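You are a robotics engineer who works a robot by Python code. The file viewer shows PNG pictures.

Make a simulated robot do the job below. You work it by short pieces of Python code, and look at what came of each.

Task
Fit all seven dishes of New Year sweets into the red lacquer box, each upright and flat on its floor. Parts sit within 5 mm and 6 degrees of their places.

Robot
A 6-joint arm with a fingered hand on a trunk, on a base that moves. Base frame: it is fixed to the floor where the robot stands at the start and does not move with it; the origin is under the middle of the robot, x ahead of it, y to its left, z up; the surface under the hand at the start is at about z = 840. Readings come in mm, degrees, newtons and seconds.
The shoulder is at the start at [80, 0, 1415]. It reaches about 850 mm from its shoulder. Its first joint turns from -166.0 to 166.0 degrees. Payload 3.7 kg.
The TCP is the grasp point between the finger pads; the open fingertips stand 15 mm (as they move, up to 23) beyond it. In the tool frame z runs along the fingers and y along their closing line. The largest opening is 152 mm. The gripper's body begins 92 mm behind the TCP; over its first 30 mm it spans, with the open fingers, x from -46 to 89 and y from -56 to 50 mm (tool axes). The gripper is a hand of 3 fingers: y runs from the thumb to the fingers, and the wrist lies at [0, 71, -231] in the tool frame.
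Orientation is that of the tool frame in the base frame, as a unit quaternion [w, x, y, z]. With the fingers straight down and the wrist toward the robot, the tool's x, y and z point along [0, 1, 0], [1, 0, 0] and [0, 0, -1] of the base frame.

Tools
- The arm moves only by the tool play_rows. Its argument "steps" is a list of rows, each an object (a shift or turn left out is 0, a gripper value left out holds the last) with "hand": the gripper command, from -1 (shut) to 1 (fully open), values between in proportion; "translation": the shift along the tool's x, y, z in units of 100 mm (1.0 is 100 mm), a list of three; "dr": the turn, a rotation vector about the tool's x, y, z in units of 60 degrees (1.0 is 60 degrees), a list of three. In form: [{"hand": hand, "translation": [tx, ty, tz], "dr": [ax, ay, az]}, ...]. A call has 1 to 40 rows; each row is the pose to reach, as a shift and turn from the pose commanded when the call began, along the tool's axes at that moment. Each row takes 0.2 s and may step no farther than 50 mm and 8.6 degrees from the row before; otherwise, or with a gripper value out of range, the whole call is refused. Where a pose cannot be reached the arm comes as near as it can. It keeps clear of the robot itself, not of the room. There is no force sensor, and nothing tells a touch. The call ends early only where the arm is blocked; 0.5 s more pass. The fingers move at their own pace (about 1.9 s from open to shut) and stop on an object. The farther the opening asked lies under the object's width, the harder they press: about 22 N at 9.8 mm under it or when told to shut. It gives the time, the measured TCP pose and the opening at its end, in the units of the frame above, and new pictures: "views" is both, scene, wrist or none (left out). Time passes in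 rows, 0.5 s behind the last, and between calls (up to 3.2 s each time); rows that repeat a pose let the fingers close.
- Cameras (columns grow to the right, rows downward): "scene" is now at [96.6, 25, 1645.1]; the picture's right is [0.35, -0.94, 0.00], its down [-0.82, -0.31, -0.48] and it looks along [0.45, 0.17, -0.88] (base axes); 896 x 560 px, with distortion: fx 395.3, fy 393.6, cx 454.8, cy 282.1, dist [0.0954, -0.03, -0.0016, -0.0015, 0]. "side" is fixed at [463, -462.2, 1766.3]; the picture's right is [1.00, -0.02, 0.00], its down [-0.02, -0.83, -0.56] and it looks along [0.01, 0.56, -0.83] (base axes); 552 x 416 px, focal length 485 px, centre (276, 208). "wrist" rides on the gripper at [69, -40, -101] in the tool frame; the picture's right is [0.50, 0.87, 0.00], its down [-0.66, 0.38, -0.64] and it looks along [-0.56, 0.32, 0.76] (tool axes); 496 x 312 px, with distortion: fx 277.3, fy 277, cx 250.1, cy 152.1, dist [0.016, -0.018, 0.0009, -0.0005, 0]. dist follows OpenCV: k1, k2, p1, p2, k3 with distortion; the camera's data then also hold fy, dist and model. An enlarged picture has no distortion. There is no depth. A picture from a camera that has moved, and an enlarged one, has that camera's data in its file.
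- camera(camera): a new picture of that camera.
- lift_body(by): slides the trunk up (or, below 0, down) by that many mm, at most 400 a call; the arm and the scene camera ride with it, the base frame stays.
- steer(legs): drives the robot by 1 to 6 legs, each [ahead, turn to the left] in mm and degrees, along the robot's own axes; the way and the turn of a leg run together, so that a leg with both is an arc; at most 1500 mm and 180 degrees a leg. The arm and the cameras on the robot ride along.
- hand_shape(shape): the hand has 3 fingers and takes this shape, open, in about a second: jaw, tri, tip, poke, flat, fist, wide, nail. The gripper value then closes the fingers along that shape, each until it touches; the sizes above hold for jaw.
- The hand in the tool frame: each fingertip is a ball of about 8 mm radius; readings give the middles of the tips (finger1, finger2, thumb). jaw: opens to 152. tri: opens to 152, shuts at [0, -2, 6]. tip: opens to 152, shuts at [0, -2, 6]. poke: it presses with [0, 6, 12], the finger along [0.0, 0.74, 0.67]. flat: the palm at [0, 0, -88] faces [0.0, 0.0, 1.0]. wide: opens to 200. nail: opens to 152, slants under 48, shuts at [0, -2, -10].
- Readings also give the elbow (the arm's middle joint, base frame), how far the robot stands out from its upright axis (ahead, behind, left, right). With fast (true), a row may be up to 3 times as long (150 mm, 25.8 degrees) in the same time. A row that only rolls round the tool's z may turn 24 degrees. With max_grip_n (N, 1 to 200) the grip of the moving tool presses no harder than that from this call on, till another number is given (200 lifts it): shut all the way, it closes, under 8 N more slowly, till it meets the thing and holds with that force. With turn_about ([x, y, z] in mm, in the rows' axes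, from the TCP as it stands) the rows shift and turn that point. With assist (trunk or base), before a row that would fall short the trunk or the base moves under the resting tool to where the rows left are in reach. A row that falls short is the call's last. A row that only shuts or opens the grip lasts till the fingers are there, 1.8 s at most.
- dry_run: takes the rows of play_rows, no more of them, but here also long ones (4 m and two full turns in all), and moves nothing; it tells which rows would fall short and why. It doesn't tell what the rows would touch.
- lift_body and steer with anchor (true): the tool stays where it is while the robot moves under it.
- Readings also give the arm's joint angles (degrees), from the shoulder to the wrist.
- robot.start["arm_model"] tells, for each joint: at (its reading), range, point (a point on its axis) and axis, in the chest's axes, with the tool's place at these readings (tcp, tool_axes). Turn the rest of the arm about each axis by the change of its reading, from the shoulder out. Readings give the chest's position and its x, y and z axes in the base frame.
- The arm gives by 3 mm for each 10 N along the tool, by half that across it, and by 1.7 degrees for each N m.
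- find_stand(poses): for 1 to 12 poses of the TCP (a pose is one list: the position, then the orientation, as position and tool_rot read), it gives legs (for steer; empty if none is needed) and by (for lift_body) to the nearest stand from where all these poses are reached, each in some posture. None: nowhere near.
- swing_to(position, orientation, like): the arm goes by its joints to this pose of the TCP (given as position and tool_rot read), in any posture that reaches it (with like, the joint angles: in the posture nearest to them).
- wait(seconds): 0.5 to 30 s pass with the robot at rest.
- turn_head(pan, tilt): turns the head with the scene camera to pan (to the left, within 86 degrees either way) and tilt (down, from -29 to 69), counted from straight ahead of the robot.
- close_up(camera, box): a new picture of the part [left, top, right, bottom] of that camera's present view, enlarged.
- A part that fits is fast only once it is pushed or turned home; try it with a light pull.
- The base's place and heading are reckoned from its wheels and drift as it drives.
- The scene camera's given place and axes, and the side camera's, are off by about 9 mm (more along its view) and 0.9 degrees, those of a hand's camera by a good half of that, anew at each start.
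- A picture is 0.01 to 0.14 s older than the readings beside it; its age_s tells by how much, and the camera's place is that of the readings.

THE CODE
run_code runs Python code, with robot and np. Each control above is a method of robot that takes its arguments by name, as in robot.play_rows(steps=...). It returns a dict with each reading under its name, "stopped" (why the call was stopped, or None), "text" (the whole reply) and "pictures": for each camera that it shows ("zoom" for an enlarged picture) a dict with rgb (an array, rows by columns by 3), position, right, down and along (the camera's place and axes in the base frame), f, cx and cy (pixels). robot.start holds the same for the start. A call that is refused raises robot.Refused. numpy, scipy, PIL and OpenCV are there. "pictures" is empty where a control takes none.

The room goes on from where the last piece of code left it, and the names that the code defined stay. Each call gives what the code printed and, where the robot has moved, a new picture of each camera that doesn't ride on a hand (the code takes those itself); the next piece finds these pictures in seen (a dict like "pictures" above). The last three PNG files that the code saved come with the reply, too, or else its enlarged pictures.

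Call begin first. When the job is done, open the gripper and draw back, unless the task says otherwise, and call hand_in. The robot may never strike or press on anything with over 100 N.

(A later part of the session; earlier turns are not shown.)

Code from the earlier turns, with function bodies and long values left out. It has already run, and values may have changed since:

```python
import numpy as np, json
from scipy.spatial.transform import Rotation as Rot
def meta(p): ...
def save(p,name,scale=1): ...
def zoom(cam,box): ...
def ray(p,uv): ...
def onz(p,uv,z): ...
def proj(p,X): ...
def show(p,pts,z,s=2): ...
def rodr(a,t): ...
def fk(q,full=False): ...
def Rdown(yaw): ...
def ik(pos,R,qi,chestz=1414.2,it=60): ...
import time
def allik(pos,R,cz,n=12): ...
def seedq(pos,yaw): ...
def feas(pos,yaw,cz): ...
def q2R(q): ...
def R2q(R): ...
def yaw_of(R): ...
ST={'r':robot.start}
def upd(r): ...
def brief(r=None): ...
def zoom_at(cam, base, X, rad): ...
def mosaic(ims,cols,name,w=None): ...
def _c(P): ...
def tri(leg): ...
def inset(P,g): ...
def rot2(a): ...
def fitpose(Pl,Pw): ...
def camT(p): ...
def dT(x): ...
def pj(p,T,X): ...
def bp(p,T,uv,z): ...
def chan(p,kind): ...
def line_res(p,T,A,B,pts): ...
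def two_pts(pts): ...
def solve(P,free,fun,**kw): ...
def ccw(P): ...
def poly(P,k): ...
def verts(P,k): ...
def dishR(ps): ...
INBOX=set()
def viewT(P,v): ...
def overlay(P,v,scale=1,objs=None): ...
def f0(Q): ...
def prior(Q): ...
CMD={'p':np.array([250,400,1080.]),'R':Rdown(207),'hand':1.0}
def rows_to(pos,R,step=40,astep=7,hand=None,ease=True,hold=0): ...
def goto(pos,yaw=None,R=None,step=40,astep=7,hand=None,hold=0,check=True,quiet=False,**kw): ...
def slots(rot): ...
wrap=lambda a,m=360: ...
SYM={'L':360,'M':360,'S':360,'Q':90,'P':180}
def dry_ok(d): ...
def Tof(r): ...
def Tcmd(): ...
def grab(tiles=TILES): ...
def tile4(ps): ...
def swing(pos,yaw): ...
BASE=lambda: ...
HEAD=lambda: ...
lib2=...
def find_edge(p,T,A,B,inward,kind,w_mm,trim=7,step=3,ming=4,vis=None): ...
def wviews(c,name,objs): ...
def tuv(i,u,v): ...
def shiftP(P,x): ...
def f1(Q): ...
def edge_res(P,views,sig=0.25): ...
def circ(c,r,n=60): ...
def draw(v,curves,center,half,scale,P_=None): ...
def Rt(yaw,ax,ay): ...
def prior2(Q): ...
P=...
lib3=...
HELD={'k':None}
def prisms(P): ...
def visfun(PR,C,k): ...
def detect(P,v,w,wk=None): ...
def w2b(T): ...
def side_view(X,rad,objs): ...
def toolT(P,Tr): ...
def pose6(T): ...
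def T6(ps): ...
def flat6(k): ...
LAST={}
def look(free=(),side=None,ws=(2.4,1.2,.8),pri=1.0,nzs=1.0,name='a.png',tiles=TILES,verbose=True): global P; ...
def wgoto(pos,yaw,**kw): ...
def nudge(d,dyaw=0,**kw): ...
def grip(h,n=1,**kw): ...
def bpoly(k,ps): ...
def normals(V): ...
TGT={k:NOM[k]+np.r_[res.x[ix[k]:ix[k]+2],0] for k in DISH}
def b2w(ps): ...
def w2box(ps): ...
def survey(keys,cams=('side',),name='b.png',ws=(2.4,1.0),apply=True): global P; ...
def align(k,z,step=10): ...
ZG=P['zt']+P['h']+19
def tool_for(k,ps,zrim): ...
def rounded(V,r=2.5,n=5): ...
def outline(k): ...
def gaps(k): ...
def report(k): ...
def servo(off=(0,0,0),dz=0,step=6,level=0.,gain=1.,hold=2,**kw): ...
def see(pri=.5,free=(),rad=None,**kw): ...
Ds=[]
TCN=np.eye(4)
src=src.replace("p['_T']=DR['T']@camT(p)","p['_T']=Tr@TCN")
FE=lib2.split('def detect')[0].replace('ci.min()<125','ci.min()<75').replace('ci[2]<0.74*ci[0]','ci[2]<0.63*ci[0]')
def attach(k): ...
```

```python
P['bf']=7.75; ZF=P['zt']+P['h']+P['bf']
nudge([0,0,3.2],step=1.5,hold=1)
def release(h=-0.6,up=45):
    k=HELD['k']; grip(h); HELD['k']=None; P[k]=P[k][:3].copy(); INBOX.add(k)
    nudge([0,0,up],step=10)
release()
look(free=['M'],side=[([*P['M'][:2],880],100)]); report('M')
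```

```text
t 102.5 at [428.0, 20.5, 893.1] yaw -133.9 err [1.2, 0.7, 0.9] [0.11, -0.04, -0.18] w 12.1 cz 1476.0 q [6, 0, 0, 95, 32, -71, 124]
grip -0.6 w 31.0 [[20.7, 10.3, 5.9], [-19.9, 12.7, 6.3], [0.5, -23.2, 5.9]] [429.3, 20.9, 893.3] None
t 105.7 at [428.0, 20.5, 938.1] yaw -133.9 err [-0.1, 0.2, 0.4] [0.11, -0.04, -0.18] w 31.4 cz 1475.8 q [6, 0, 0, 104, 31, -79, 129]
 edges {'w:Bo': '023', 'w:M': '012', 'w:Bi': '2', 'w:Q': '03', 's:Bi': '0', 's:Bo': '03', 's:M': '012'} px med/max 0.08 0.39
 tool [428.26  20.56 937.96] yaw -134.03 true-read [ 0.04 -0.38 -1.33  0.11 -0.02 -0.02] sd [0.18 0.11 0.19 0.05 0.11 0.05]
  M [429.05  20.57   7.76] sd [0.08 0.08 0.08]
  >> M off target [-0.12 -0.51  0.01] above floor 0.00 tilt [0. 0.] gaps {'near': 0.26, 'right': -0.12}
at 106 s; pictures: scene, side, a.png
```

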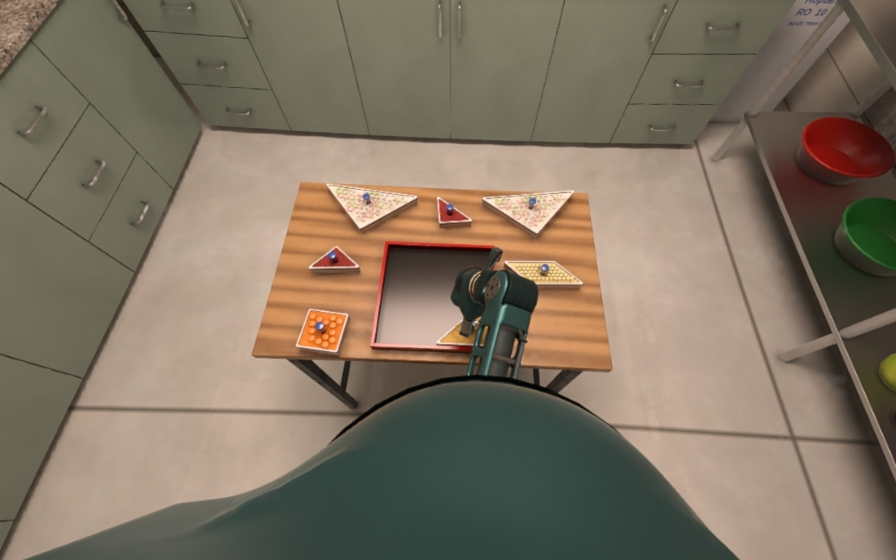

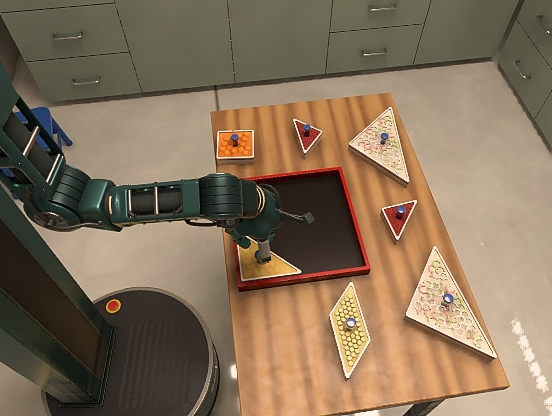

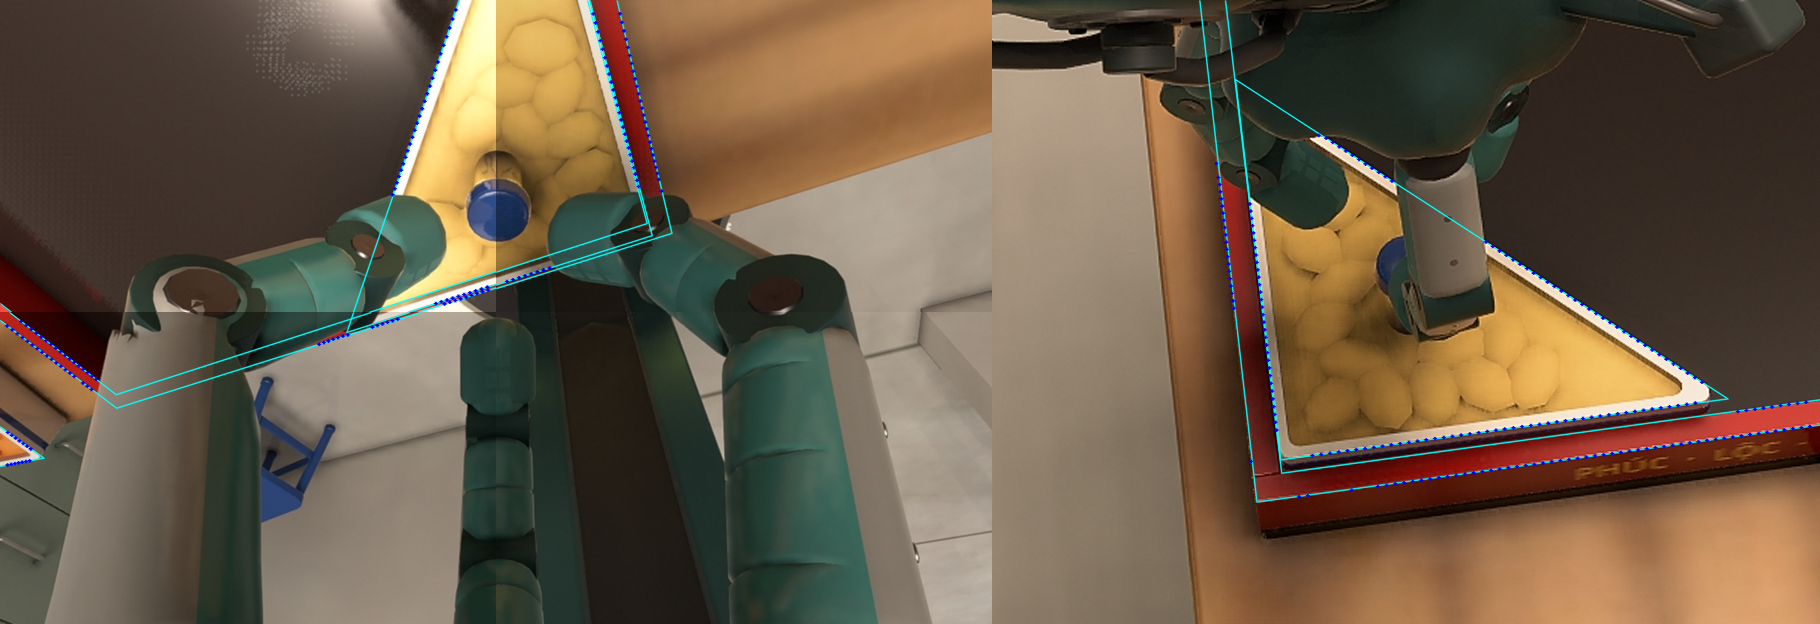

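```python
def margin(q): 
    return min(q[5]+115,172-abs(q[6]),(q[3]-12)*.7,147-q[3],q[1]+66)
def path_margin(k,base,cz,ypick,rot,zc=965):
    b=np.r_[base,0]; A=P[k][:2]; Bp=b2w(TGT[k])[:2]
    pts=[([*A,887],ypick),([*A,zc],ypick),([*((A+Bp)/2),zc],ypick+rot/2),([*Bp,zc],ypick+rot),([*Bp,894],ypick+rot)]
    q=seedq(np.array(pts[0][0])-b,ypick); m=99
    for pos,y in pts:
        q,ok=ik(np.array(pos)-b,Rdown(y),q,cz,30)
        if not ok: return -99
        m=min(m,margin(q))
    return m
def plan(k,base,czs=(1476,1440,1400,1360),top=3):
    r0=wrap(b2w(TGT[k])[2]-P[k][2],SYM[k[0]]); rots=[r0]+([r0-np.sign(r0)*SYM[k[0]]] if SYM[k[0]]<360 else [])
    out=[]
    for rot in rots:
        for cz in czs:
            for y in range(-180,180,10):
                az=np.degrees(np.arctan2(P[k][1]-base[1],P[k][0]-80-base[0]))
                if abs(wrap(y-az))<60: continue
                m=path_margin(k,base,cz,y,rot)
                if m>0: out.append((round(m),cz,y,round(rot)))
    out.sort(reverse=True)
    return [o for o in out if abs(wrap(o[2]+o[3]/2-0))>=0 and wrap(o[2]+o[3]/2)<0][:top],[o for o in out if wrap(o[2]+o[3]/2)>=0][:top]
t=time.time()
for base in ((0,0),(110,0),(200,0)):
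    print('base',base)
    for k in ('P','L1','L2','S2','S1','Q'):
        if base[0]==0 and k in('L1','L2','S2'): continue
        print('  ',k,*plan(k,base,top=2))
print(time.time()-t)
```

```text
base (0, 0)
   P [(13, 1476, -170, 88), (10, 1476, -180, 88)] [(6, 1360, 80, 88), (6, 1360, 70, 88)]
   S1 [(13, 1360, -120, -4), (11, 1360, -110, -4)] [(12, 1360, -180, -4)]
   Q [(31, 1476, -80, -39), (31, 1476, -90, -39)] [(30, 1476, -170, -39), (25, 1476, -180, -39)]
base (110, 0)
   P [(8, 1476, -180, 88), (3, 1476, -170, 88)] [(12, 1476, 80, 88), (9, 1476, 70, 88)]
   L1 [] []
   L2 [(4, 1360, -170, 82), (1, 1360, -180, 82)] []
   S2 [(11, 1360, -90, -52), (4, 1360, -100, -52)] [(9, 1440, -180, -52), (5, 1440, 170, -52)]
   S1 [(22, 1476, -100, -4), (21, 1476, -160, -4)] [(17, 1476, -180, -4), (17, 1440, -180, -4)]
   Q [(26, 1476, -70, -39), (25, 1476, -160, -39)] [(22, 1476, -170, -39), (16, 1476, -180, -39)]
base (200, 0)
   P [(6, 1476, 170, 88), (4, 1476, -180, 88)] [(10, 1476, 80, 88), (4, 1476, 70, 88)]
   L1 [(15, 1400, -120, 7), (12, 1440, -120, 7)] [(15, 1400, 170, 7), (13, 1360, 170, 7)]
   L2 [(20, 1476, -160, 82), (16, 1476, -170, 82)] [(21, 1440, 110, 82), (17, 1440, 120, 82)]
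   S2 [(18, 1476, -90, -52), (17, 1476, -80, -52)] [(11, 1476, -180, -52), (5, 1440, -180, -52)]
   S1 [(18, 1476, -60, -4), (17, 1476, -70, -4)] [(15, 1476, -180, -4), (9, 1440, -180, -4)]
   Q [(17, 1476, -50, -39), (16, 1476, -60, -39)] [(11, 1476, -170, -39), (5, 1440, -170, -39)]
77.76360630989075
at 106 s; pictures: none, as the robot has not moved
```

```python
def hover(k,yaw,z=925,hand=-0.55):
    if CMD['p'][2]<949: nudge([0,0,950-CMD['p'][2]],step=15)
    wgoto([*P[k][:2],max(950,z)],yaw,step=35,hand=hand)
    wgoto([*P[k][:2],z],yaw,step=12,hold=6)
    old=P[k].copy()
    Tt=look(free=[k],side=[([*P[k][:2],870],{'L':125,'M':100,'S':80,'Q':80,'P':105}[k[0]])])
    print('moved',P[k]-old,'knob - tool',P[k][:2]-Tt[:2,3])
def align(k,z,step=10):
    Tt=LAST['Tt']; d=np.r_[P[k][:2],z]-Tt[:3,3]+Tt[:3,1]*0.6; nudge(d,step=step,hold=2)
hover('P',-170)
```

```text
t 106.2 at [428.0, 20.5, 950.0] yaw -133.9 err [2.5, 1.0, 0.0] [0.11, -0.04, -0.18] w 31.4 cz 1475.8 q [6, 1, 0, 106, 31, -81, 131]
t 108.5 at [603.2, -124.8, 950.0] yaw -170.0 err [-0.9, -1.8, 2.1] [0.22, 0.26, -0.18] w 35.1 cz 1475.8 q [17, 32, 0, 61, 20, -58, 148]
t 111.0 at [603.2, -124.8, 925.0] yaw -170.0 err [-1.3, -1.6, -1.3] [0.15, 0.18, -0.02] w 35.1 cz 1475.8 q [17, 33, 0, 53, 22, -51, 145]
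 edges {'w:L2': '2', 'w:P': '0123', 'w:Bi': '02', 'w:Bo': '02', 'w:L1': '0', 'w:M': '02', 's:Bo': '0', 's:L2': '02', 's:P': '012'} px med/max 0.10 0.28
 tool [ 602.36 -126.09  924.42] yaw -170.07 true-read [ 0.1  -1.18 -0.12  0.02 -0.07 -0.04] sd [0.08 0.12 0.15 0.03 0.04 0.04]
  P [ 603.04 -124.58  100.16] sd [0.07 0.13 0.07]
moved [-0.15  0.23  0.07] knob - tool [0.69 1.51]
at 111 s; pictures: scene, side, a.png
```

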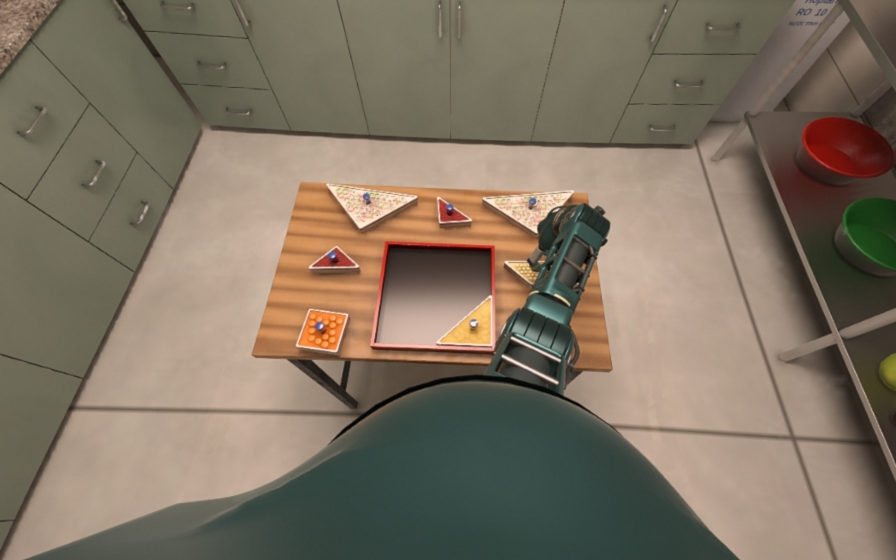

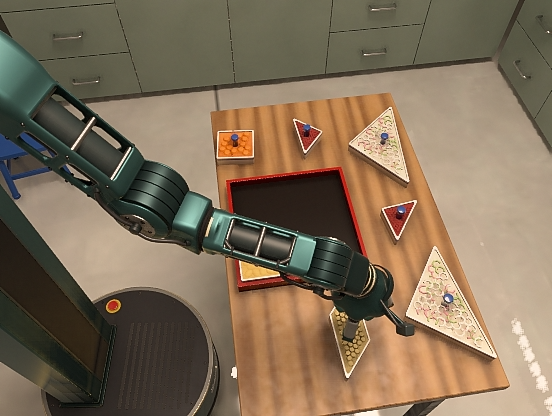

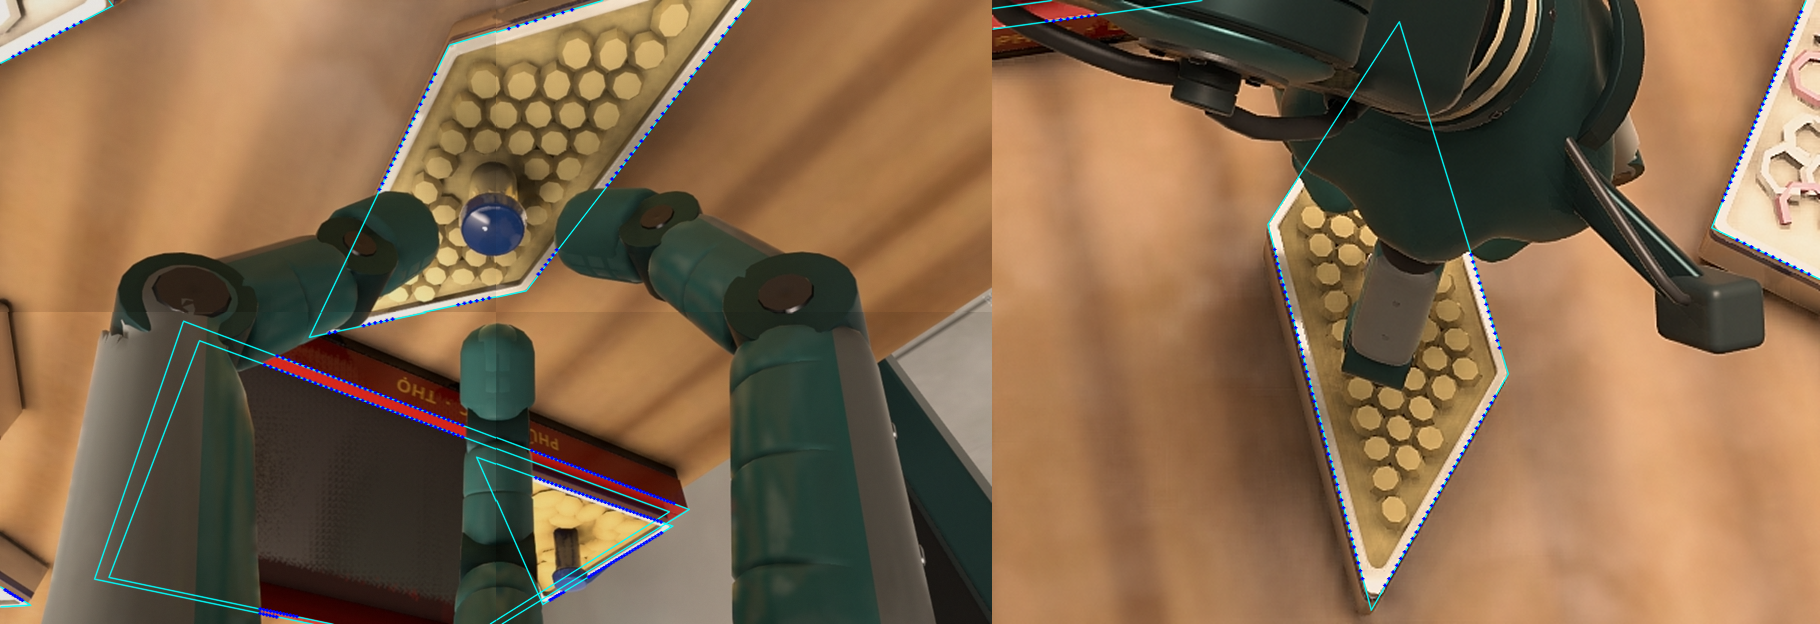

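```python
RADS={'L':125,'M':100,'S':80,'Q':80,'P':105}
def pick(k,force=15):
    align(k,ZG)
    old=P[k].copy()
    Tt=look(free=[k],side=[([*P[k][:2],870],RADS[k[0]])],name=None,verbose=False)
    e=np.r_[P[k][:2],ZG]-Tt[:3,3]+Tt[:3,1]*0.6; print('at knob: error',e,'moved',P[k]-old)
    assert np.abs(e).max()<5 and np.abs(P[k]-old).max()<1.5
    if np.linalg.norm(e)>0.8:
        nudge(e,hold=1); LAST['Tt'][:3,3]+=e
    attach(k)
    grip(-0.7); grip(-1,n=3,max_grip_n=force)
    assert 8<ST['r']['gripper_width']<16
    nudge([0,0,20],step=5,hold=1)
    look(side=[([*P[k][:2],888],RADS[k[0]])],pri=1.5,ws=(3,2,1.2,.8))
pick('P')
```

```text
t 112.9 at [603.3, -123.4, 887.4] yaw -170.0 err [-1.5, 0.2, 0.8] [0.15, 0.18, -0.02] w 35.1 cz 1475.8 q [17, 36, 0, 38, 26, -41, 138]
at knob: error [-0.9  -0.81 -0.79] moved [ 0.07 -0.1  -0.1 ]
t 113.4 at [602.4, -124.2, 886.6] yaw -170.0 err [-0.5, 1.1, 0.5] [0.06, 0.25, 0.07] w 35.1 cz 1475.8 q [17, 36, 0, 38, 26, -41, 138]
grip -0.7 w 22.8 [[13.9, 8.0, 5.0], [-12.9, 7.8, 5.2], [-0.2, -18.1, 5.2]] [601.9, -123.1, 887.2] None
grip -1 w 10.6 [[11.3, 5.6, 5.6], [-11.6, 5.3, 6.2], [-0.1, -13.7, 6.2]] [602.8, -124.0, 887.4] None
t 118.3 at [602.4, -124.2, 906.6] yaw -170.0 err [-0.0, -0.2, 0.8] [0.13, 0.34, 0.07] w 10.6 cz 1475.8 q [17, 34, 0, 47, 23, -47, 142]
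 edges {'w:P': '0123', 'w:Bi': '0', 'w:Bo': '01', 'w:M': '02', 's:L2': '02', 's:P': '012'} px med/max 0.08 0.45
 tool [ 601.64 -125.11  907.62] yaw -170.14 true-read [ 0.32 -0.86  0.    0.06 -0.12 -0.07] sd [0.17 0.3  0.43 0.12 0.07 0.06]
  P [ 602.16 -124.76  100.37  890.11   -0.6    -0.55] sd [0.14 0.31 0.11 0.46 0.19 0.43]
  in hand [-0.21 -0.59 17.51] normal [-0.0148, 0.0089, -0.9999] yaw -89.49
at 118 s; pictures: scene, side, a.png
```

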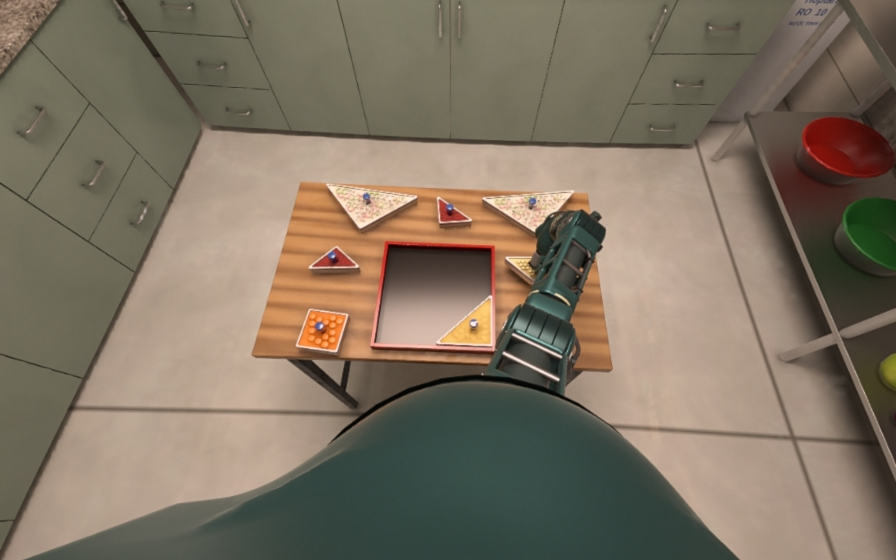

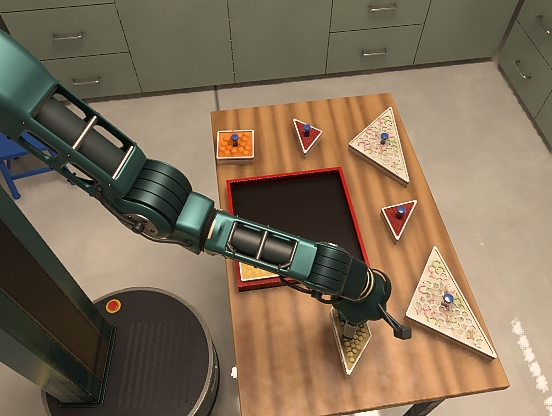

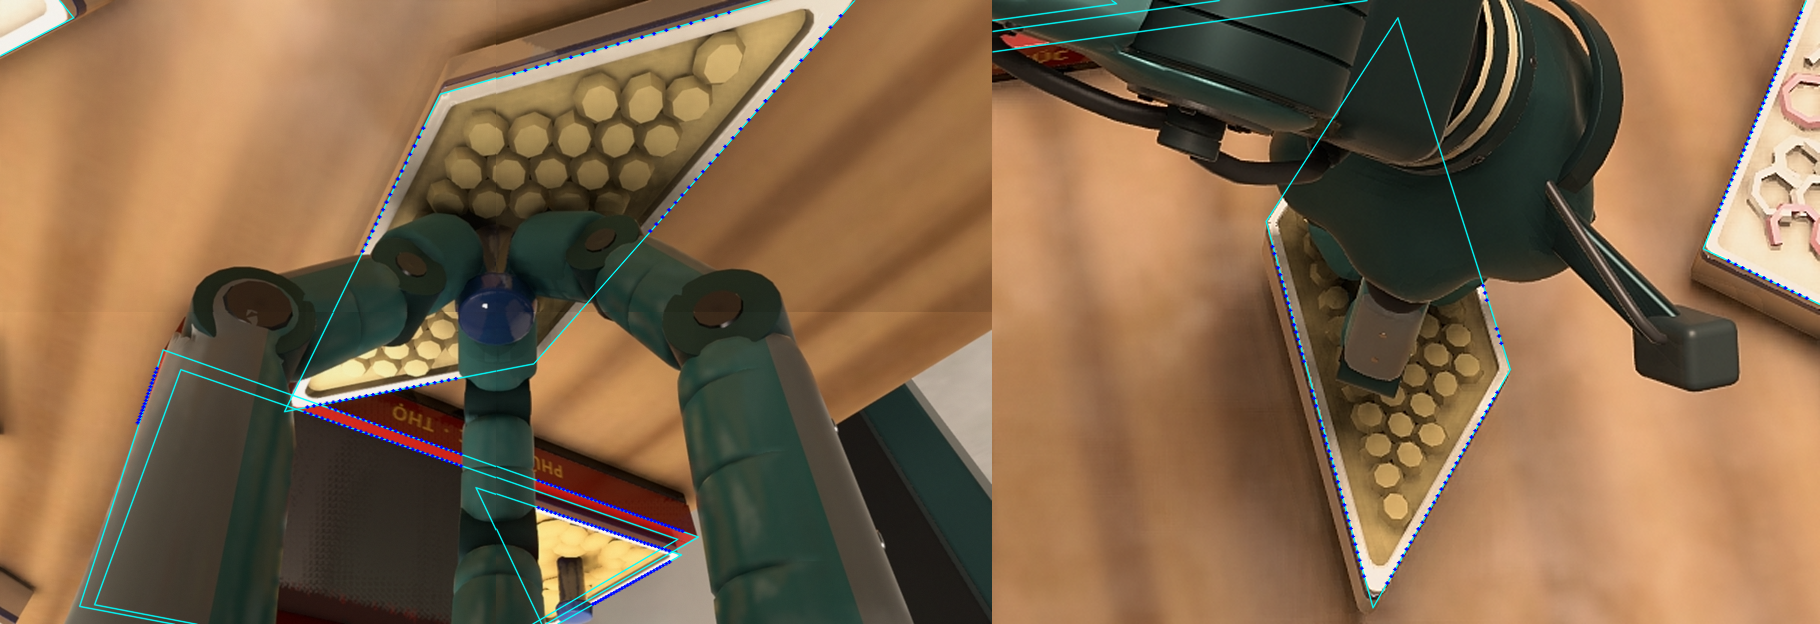

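```python
def carry(off,rot_hint=0,zc=960,dz=34):
    k=HELD['k']; nudge([0,0,zc-CMD['p'][2]],step=12)
    g=b2w(TGT[k]+np.array(off,float)); rot=wrap(g[2]-P[k][2]-rot_hint,SYM[k[0]])+rot_hint
    y=yaw_of(LAST['Tt'][:3,:3])+rot; print('turn',rot,'to yaw',y)
    wgoto([*g[:2],zc],y,step=20,astep=5,hold=1)
    nudge([0,0,ZF+dz+HELD['T'][2,3]-zc],step=8,hold=2)
    see(pri=1,ws=(3,2,1.2,.8))
carry((4,4,0),88)
```

```text
t 120.3 at [602.4, -124.2, 960.0] yaw -170.0 err [0.8, 0.6, 0.4] [0.13, 0.34, 0.07] w 10.6 cz 1475.7 q [17, 32, 0, 63, 20, -60, 149]
turn 87.38087085607 to yaw -82.76301460449415
t 125.4 at [551.9, 30.9, 960.0] yaw -82.8 err [-0.0, 1.6, -1.2] [-0.02, 0.34, -0.13] w 11.2 cz 1475.8 q [4, 34, 0, 58, 40, -100, 83]
t 127.9 at [551.9, 30.9, 927.1] yaw -82.8 err [0.9, 1.0, 0.5] [-0.11, -0.12, -0.24] w 11.2 cz 1475.8 q [5, 35, 0, 50, 39, -93, 78]
 edges {'w:P': '0123', 'w:Bi': '3', 'w:Bo': '03', 'w:M': '02', 's:Bi': '01', 's:Bo': '01', 's:P': '0123', 's:M': '01'} px med/max 0.12 0.37
 tool [552.73  31.07 926.88] yaw -82.97 true-read [-1.    0.28 -0.73  0.26  0.1  -0.03] sd [0.22 0.22 0.39 0.1  0.12 0.09]
  P [ 552.45   31.76 -172.57  909.13    0.83   -0.83] sd [0.17 0.2  0.08 0.33 0.29 0.12]
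  in hand [-0.22 -0.65 17.76] normal [-0.0151, 0.0087, -0.9998] yaw -89.59
  >> P off target [ 4.62  4.83 -0.32] above floor 33.52 tilt [ 0.83 -0.83] gaps {'far': 1.64, 'right': 4.98, 'M': 8.37}
at 128 s; pictures: scene, side, a.png
```

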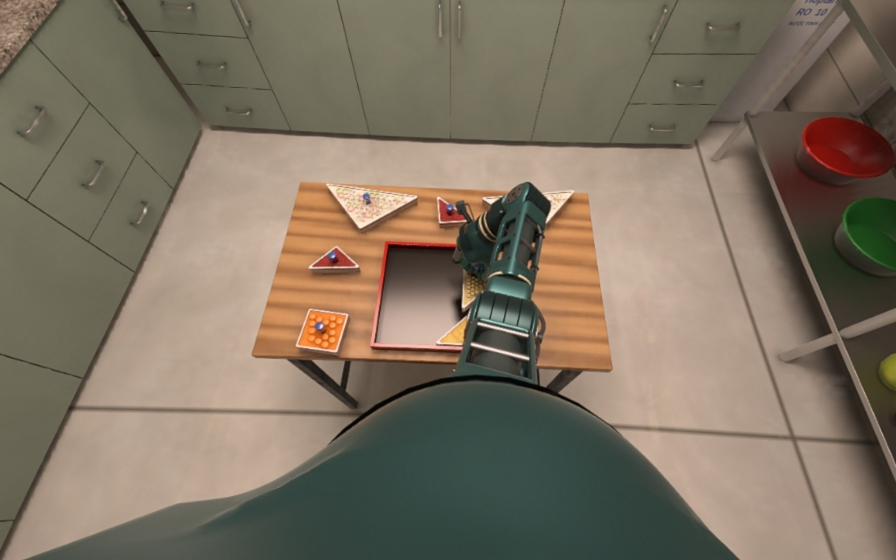

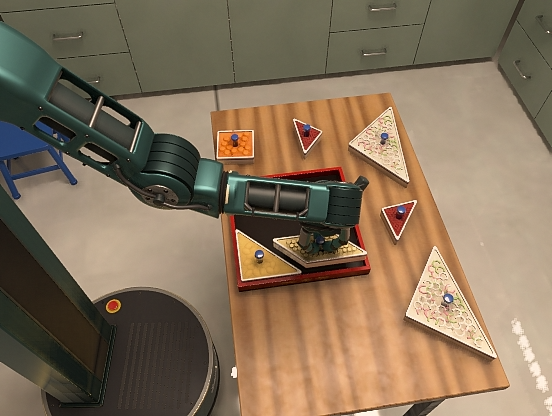

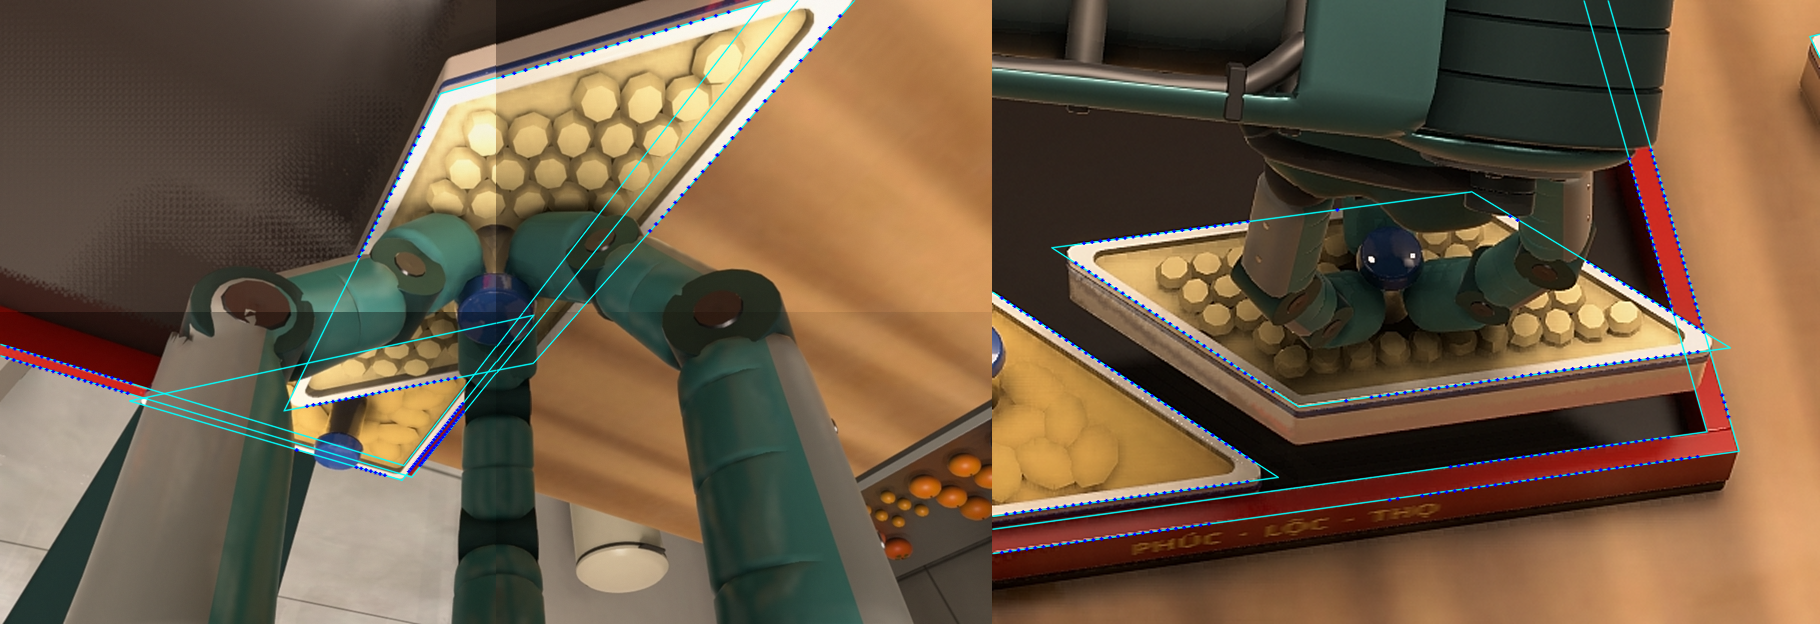

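```python
servo((1,3.5,0),29,level=1); see(name=None)
assert min(gaps('P').values())>2
servo((1,3.5,0),2.5,level=.7); see(name=None)
servo((.3,1.2,0),1.5,step=1.5); see()
```

```text
t 129.0 at [548.8, 29.3, 922.6] yaw -82.4 err [-1.0, 0.3, 0.9] [0.21, -0.07, 0.01] w 10.7 cz 1475.8 q [4, 35, 0, 48, 38, -93, 77]
 edges {'w:P': '0123', 'w:Bi': '3', 'w:Bo': '03', 'w:M': '02', 's:Bi': '01', 's:Bo': '01', 's:P': '0123', 's:M': '01'} px med/max 0.09 0.51
 tool [548.77  29.22 922.08] yaw -82.45 true-read [ 0.81  0.05 -0.13  0.17  0.09  0.01] sd [0.2  0.19 0.32 0.09 0.11 0.09]
  P [ 548.22   29.72 -172.03  904.38   -0.01    0.01] sd [0.16 0.17 0.07 0.28 0.25 0.11]
  in hand [-0.18 -0.68 17.7 ] normal [-0.0167, 0.0061, -0.9998] yaw -89.58
  >> P off target [0.16 3.38 0.22] above floor 28.77 tilt [-0.01  0.01] gaps {'far': 6.16, 'right': 3.65, 'M': 3.41}
t 131.5 at [549.6, 29.5, 896.3] yaw -82.7 err [-0.3, 0.4, 0.7] [0.2, -0.06, 0.23] w 11.3 cz 1475.8 q [4, 38, 0, 36, 38, -86, 72]
 edges {'w:P': '0123', 'w:Bo': '03', 'w:Bi': '3', 'w:M': '012', 's:Bi': '01', 's:Bo': '01', 's:P': '0123', 's:M': '01'} px med/max 0.11 0.64
 tool [549.97  29.31 896.66] yaw -82.51 true-read [ 2.32  0.46 -0.87  0.31  0.01 -0.09] sd [0.19 0.11 0.15 0.08 0.07 0.06]
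  P [ 549.56   29.71 -172.16  879.02   -0.55   -0.27] sd [0.16 0.07 0.05 0.12 0.27 0.07]
  in hand [-0.07 -0.55 17.65] normal [-0.0194, -0.0044, -0.9998] yaw -89.66
  >> P off target [1.48 3.19 0.09] above floor 3.41 tilt [-0.55 -0.27] gaps {'far': 4.83, 'right': 3.33, 'M': 4.31}
t 132.8 at [548.7, 27.4, 894.4] yaw -82.8 err [0.7, 1.0, 0.6] [0.2, -0.06, 0.32] w 11.3 cz 1475.8 q [5, 39, 0, 36, 38, -86, 71]
 edges {'w:P': '0123', 'w:Bo': '03', 'w:Bi': '3', 'w:M': '012', 's:Bi': '01', 's:Bo': '01', 's:P': '0123', 's:M': '01'} px med/max 0.09 0.65
 tool [549.5   27.86 894.81] yaw -82.52 true-read [ 1.45  0.07 -0.75  0.24  0.02 -0.09] sd [0.17 0.11 0.14 0.08 0.06 0.06]
  P [ 549.05   28.22 -172.17  877.09   -0.57   -0.14] sd [0.14 0.07 0.05 0.11 0.24 0.07]
  in hand [-0.11 -0.52 17.72] normal [-0.0172, -0.0047, -0.9998] yaw -89.65
  >> P off target [0.78 1.77 0.08] above floor 1.48 tilt [-0.57 -0.14] gaps {'far': 5.58, 'right': 1.92, 'M': 2.79}
at 133 s; pictures: scene, side, a.png
```

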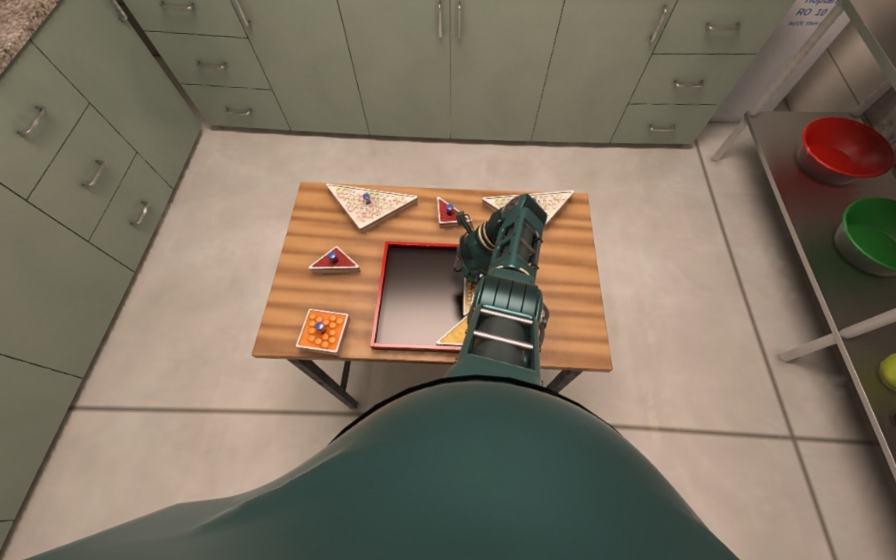

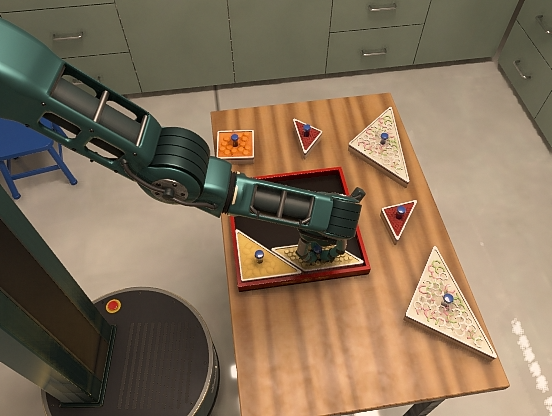

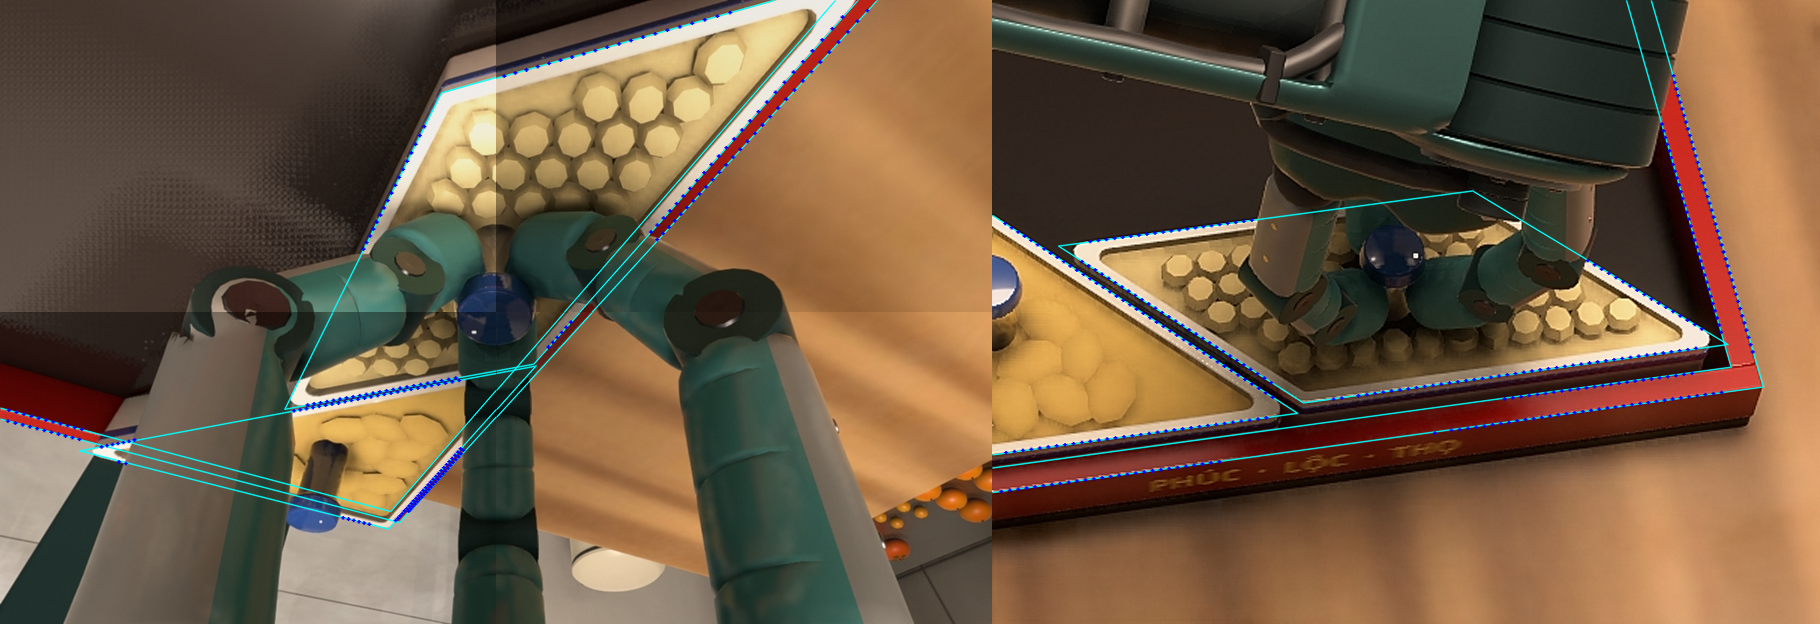

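```python
servo((-.3,0,0),0.8,step=1,level=.4); see(name=None)
servo((-.3,0,0),-0.3,step=1); see()
```

```text
t 134.9 at [547.9, 25.4, 893.7] yaw -82.8 err [0.1, -0.3, -0.0] [-0.04, -0.0, -0.05] w 11.2 cz 1475.8 q [5, 39, 0, 35, 38, -86, 71]
 edges {'w:P': '0123', 'w:Bo': '03', 'w:Bi': '3', 'w:M': '012', 's:Bi': '1', 's:Bo': '01', 's:P': '0123', 's:M': '01'} px med/max 0.10 0.68
 tool [549.18  25.11 893.6 ] yaw -83.03 true-read [ 1.26 -0.67 -0.28  0.17  0.02 -0.09] sd [0.18 0.11 0.15 0.08 0.07 0.06]
  P [ 548.53   25.72 -172.38  875.69   -0.03   -0.01] sd [0.14 0.08 0.05 0.12 0.28 0.07]
  in hand [-0.25 -0.76 17.92] normal [-0.0181, 0.0039, -0.9998] yaw -89.34
  >> P off target [-0.08 -0.63 -0.12] above floor 0.08 tilt [-0.03 -0.01] gaps {'far': 6.56, 'right': -0.44, 'M': 0.74}
t 136.0 at [547.6, 26.0, 893.4] yaw -82.7 err [0.4, -0.9, 0.1] [-0.04, -0.0, -0.29] w 11.4 cz 1475.8 q [5, 39, 0, 35, 38, -86, 71]
 edges {'w:P': '0123', 'w:Bo': '03', 'w:Bi': '3', 'w:M': '012', 's:Bi': '1', 's:Bo': '01', 's:P': '0123', 's:M': '01'} px med/max 0.12 0.77
 tool [549.14  25.21 893.43] yaw -83.05 true-read [ 1.29 -0.69 -0.32  0.16  0.03 -0.1 ] sd [0.18 0.12 0.15 0.08 0.07 0.06]
  P [ 548.53   25.73 -172.38  875.67    0.     -0.03] sd [0.14 0.08 0.05 0.12 0.26 0.07]
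  in hand [-0.23 -0.67 17.76] normal [-0.018, 0.0046, -0.9998] yaw -89.32
  >> P off target [-0.07 -0.63 -0.12] above floor 0.06 tilt [ 0.   -0.03] gaps {'far': 6.55, 'right': -0.42, 'M': 0.76}
at 136 s; pictures: scene, side, a.png
```

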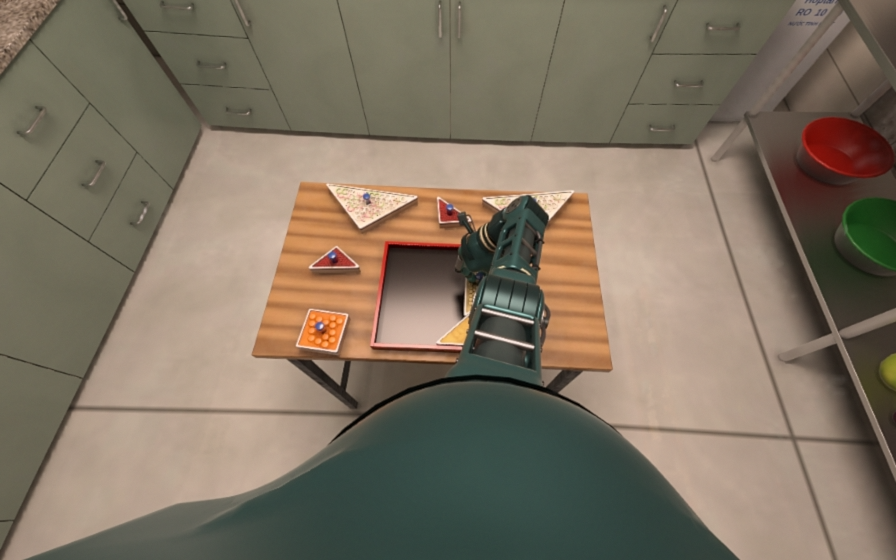

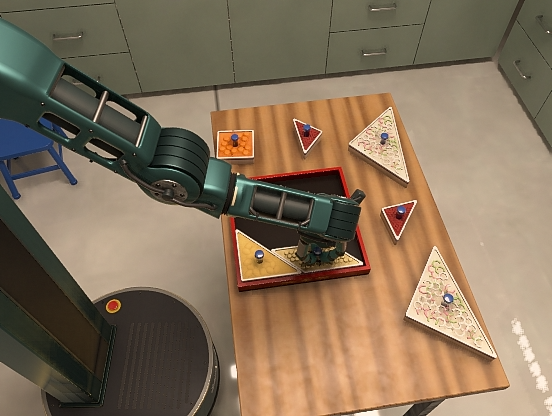

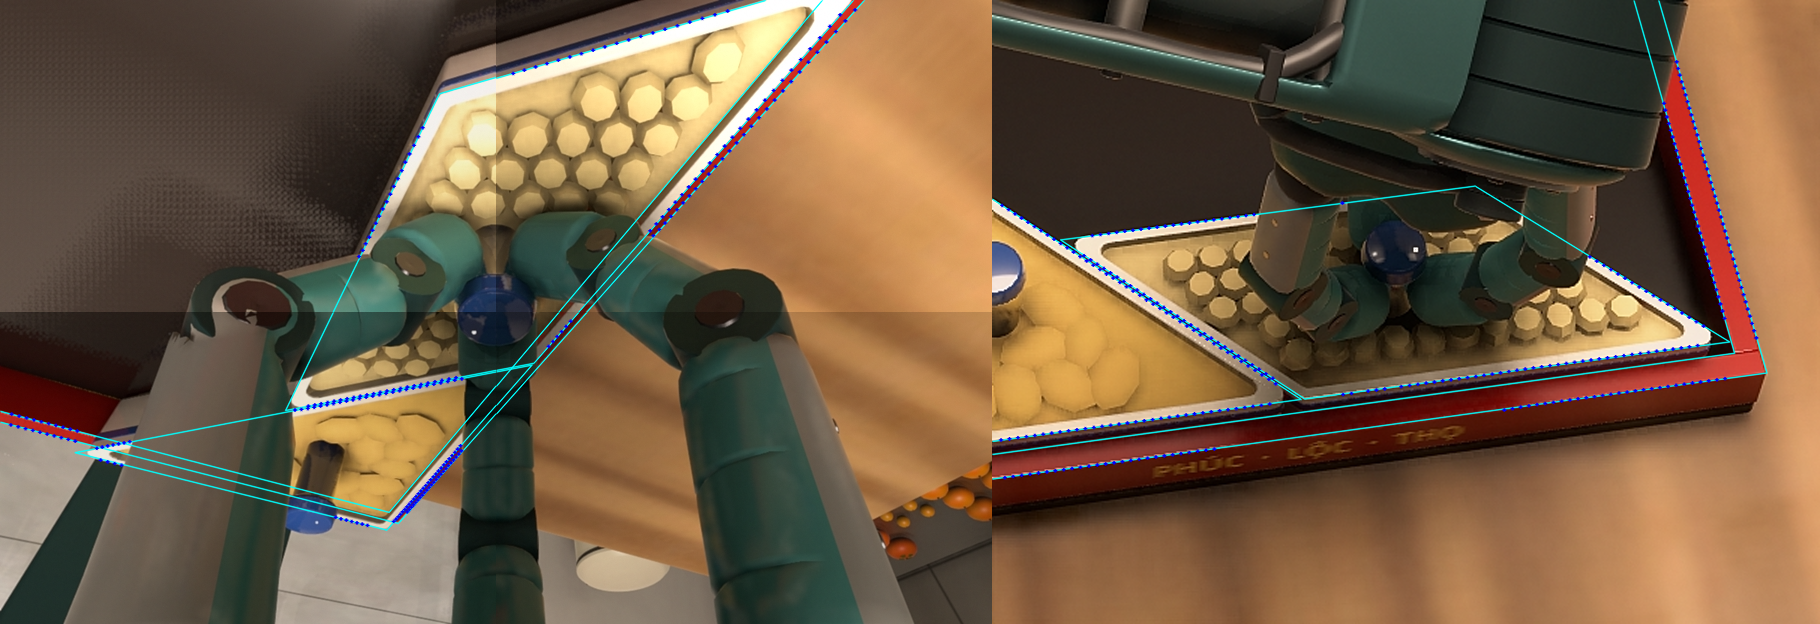

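```python
release()
look(free=['P','M','B'],side=[([*P['P'][:2],880],105)]); report('P'); report('M')
nudge([0,0,15]); wgoto([430,-80,1010],-140,step=30)
survey(['B','M','P','L1','L2','S1','S2','Q'],apply=False,name='b.png')
```

```text
grip -0.6 w 29.4 [[20.5, 11.4, 6.4], [-20.0, 12.3, 6.8], [-0.3, -22.9, 6.7]] [548.0, 25.2, 893.4] None
t 139.0 at [547.6, 26.0, 938.4] yaw -82.7 err [-0.3, 0.7, 0.8] [-0.04, -0.0, -0.29] w 29.9 cz 1475.8 q [5, 34, 0, 54, 39, -97, 80]
 edges {'w:P': '023', 'w:M': '012', 'w:Bo': '03', 'w:Bi': '3', 's:Bi': '1', 's:Bo': '01', 's:P': '0123', 's:M': '01'} px med/max 0.10 0.48
 tool [548.46  26.62 938.85] yaw -83.01 true-read [ 1.03  0.11 -1.17  0.15  0.06 -0.1 ] sd [0.35 0.18 0.28 0.1  0.09 0.07]
  P [ 548.49   25.81 -172.36] sd [0.14 0.07 0.06]
  M [428.9   20.53   7.68] sd [0.19 0.14 0.15]
  B [504.18 119.85   7.67] sd [0.15 0.17 0.09]
  >> P off target [-0.18 -0.74 -0.03] above floor 0.00 tilt [0. 0.] gaps {'far': 6.61, 'right': -0.38, 'M': 1.03}
  >> M off target [-0.37 -0.89  0.01] above floor 0.00 tilt [0. 0.] gaps {'near': 0.02, 'right': -0.49, 'P': 1.03}
t 139.7 at [547.6, 26.0, 953.4] yaw -82.7 err [0.9, 0.6, 0.5] [-0.04, -0.0, -0.29] w 29.9 cz 1475.8 q [5, 34, 0, 58, 39, -100, 82]
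t 142.4 at [430.0, -80.0, 1010.0] yaw -140.0 err [0.5, 0.7, 0.6] [0.01, -0.26, -0.05] w 29.9 cz 1475.8 q [23, 7, 0, 113, 35, -97, 129]
B [504.   119.53   7.74] change [-0.18 -0.32  0.07] sd [0.1  0.14 0.06] edges 7 res 0.20
M [428.95  20.63   7.7 ] change [0.05 0.1  0.02] sd [0.21 0.12 0.15] edges 2 res 0.03
P [ 548.43   25.85 -172.38] change [-0.06  0.04 -0.02] sd [0.14 0.08 0.08] edges 4 res 0.20
L1 [732.6  349.69 -43.76] change [-0.04 -0.04  0.01] sd [0.09 0.14 0.07] edges 3 res 0.04
L2 [797.53 -78.36 -29.28] change [-0.01 -0.06  0.02] sd [0.1  0.14 0.08] edges 3 res 0.10
S1 [544.43 381.14 146.74] change [ 0.06 -0.11 -0.  ] sd [0.04 0.07 0.08] edges 3 res 0.06
S2 [738.83 130.67 -75.13] change [0.06 0.06 0.02] sd [0.08 0.11 0.14] edges 3 res 0.34
Q [366.3  351.03   1.33] change [ 0.01 -0.12 -0.05] sd [0.08 0.08 0.15] edges 4 res 0.49
at 142 s; pictures: scene, side, a.png, b.png
```

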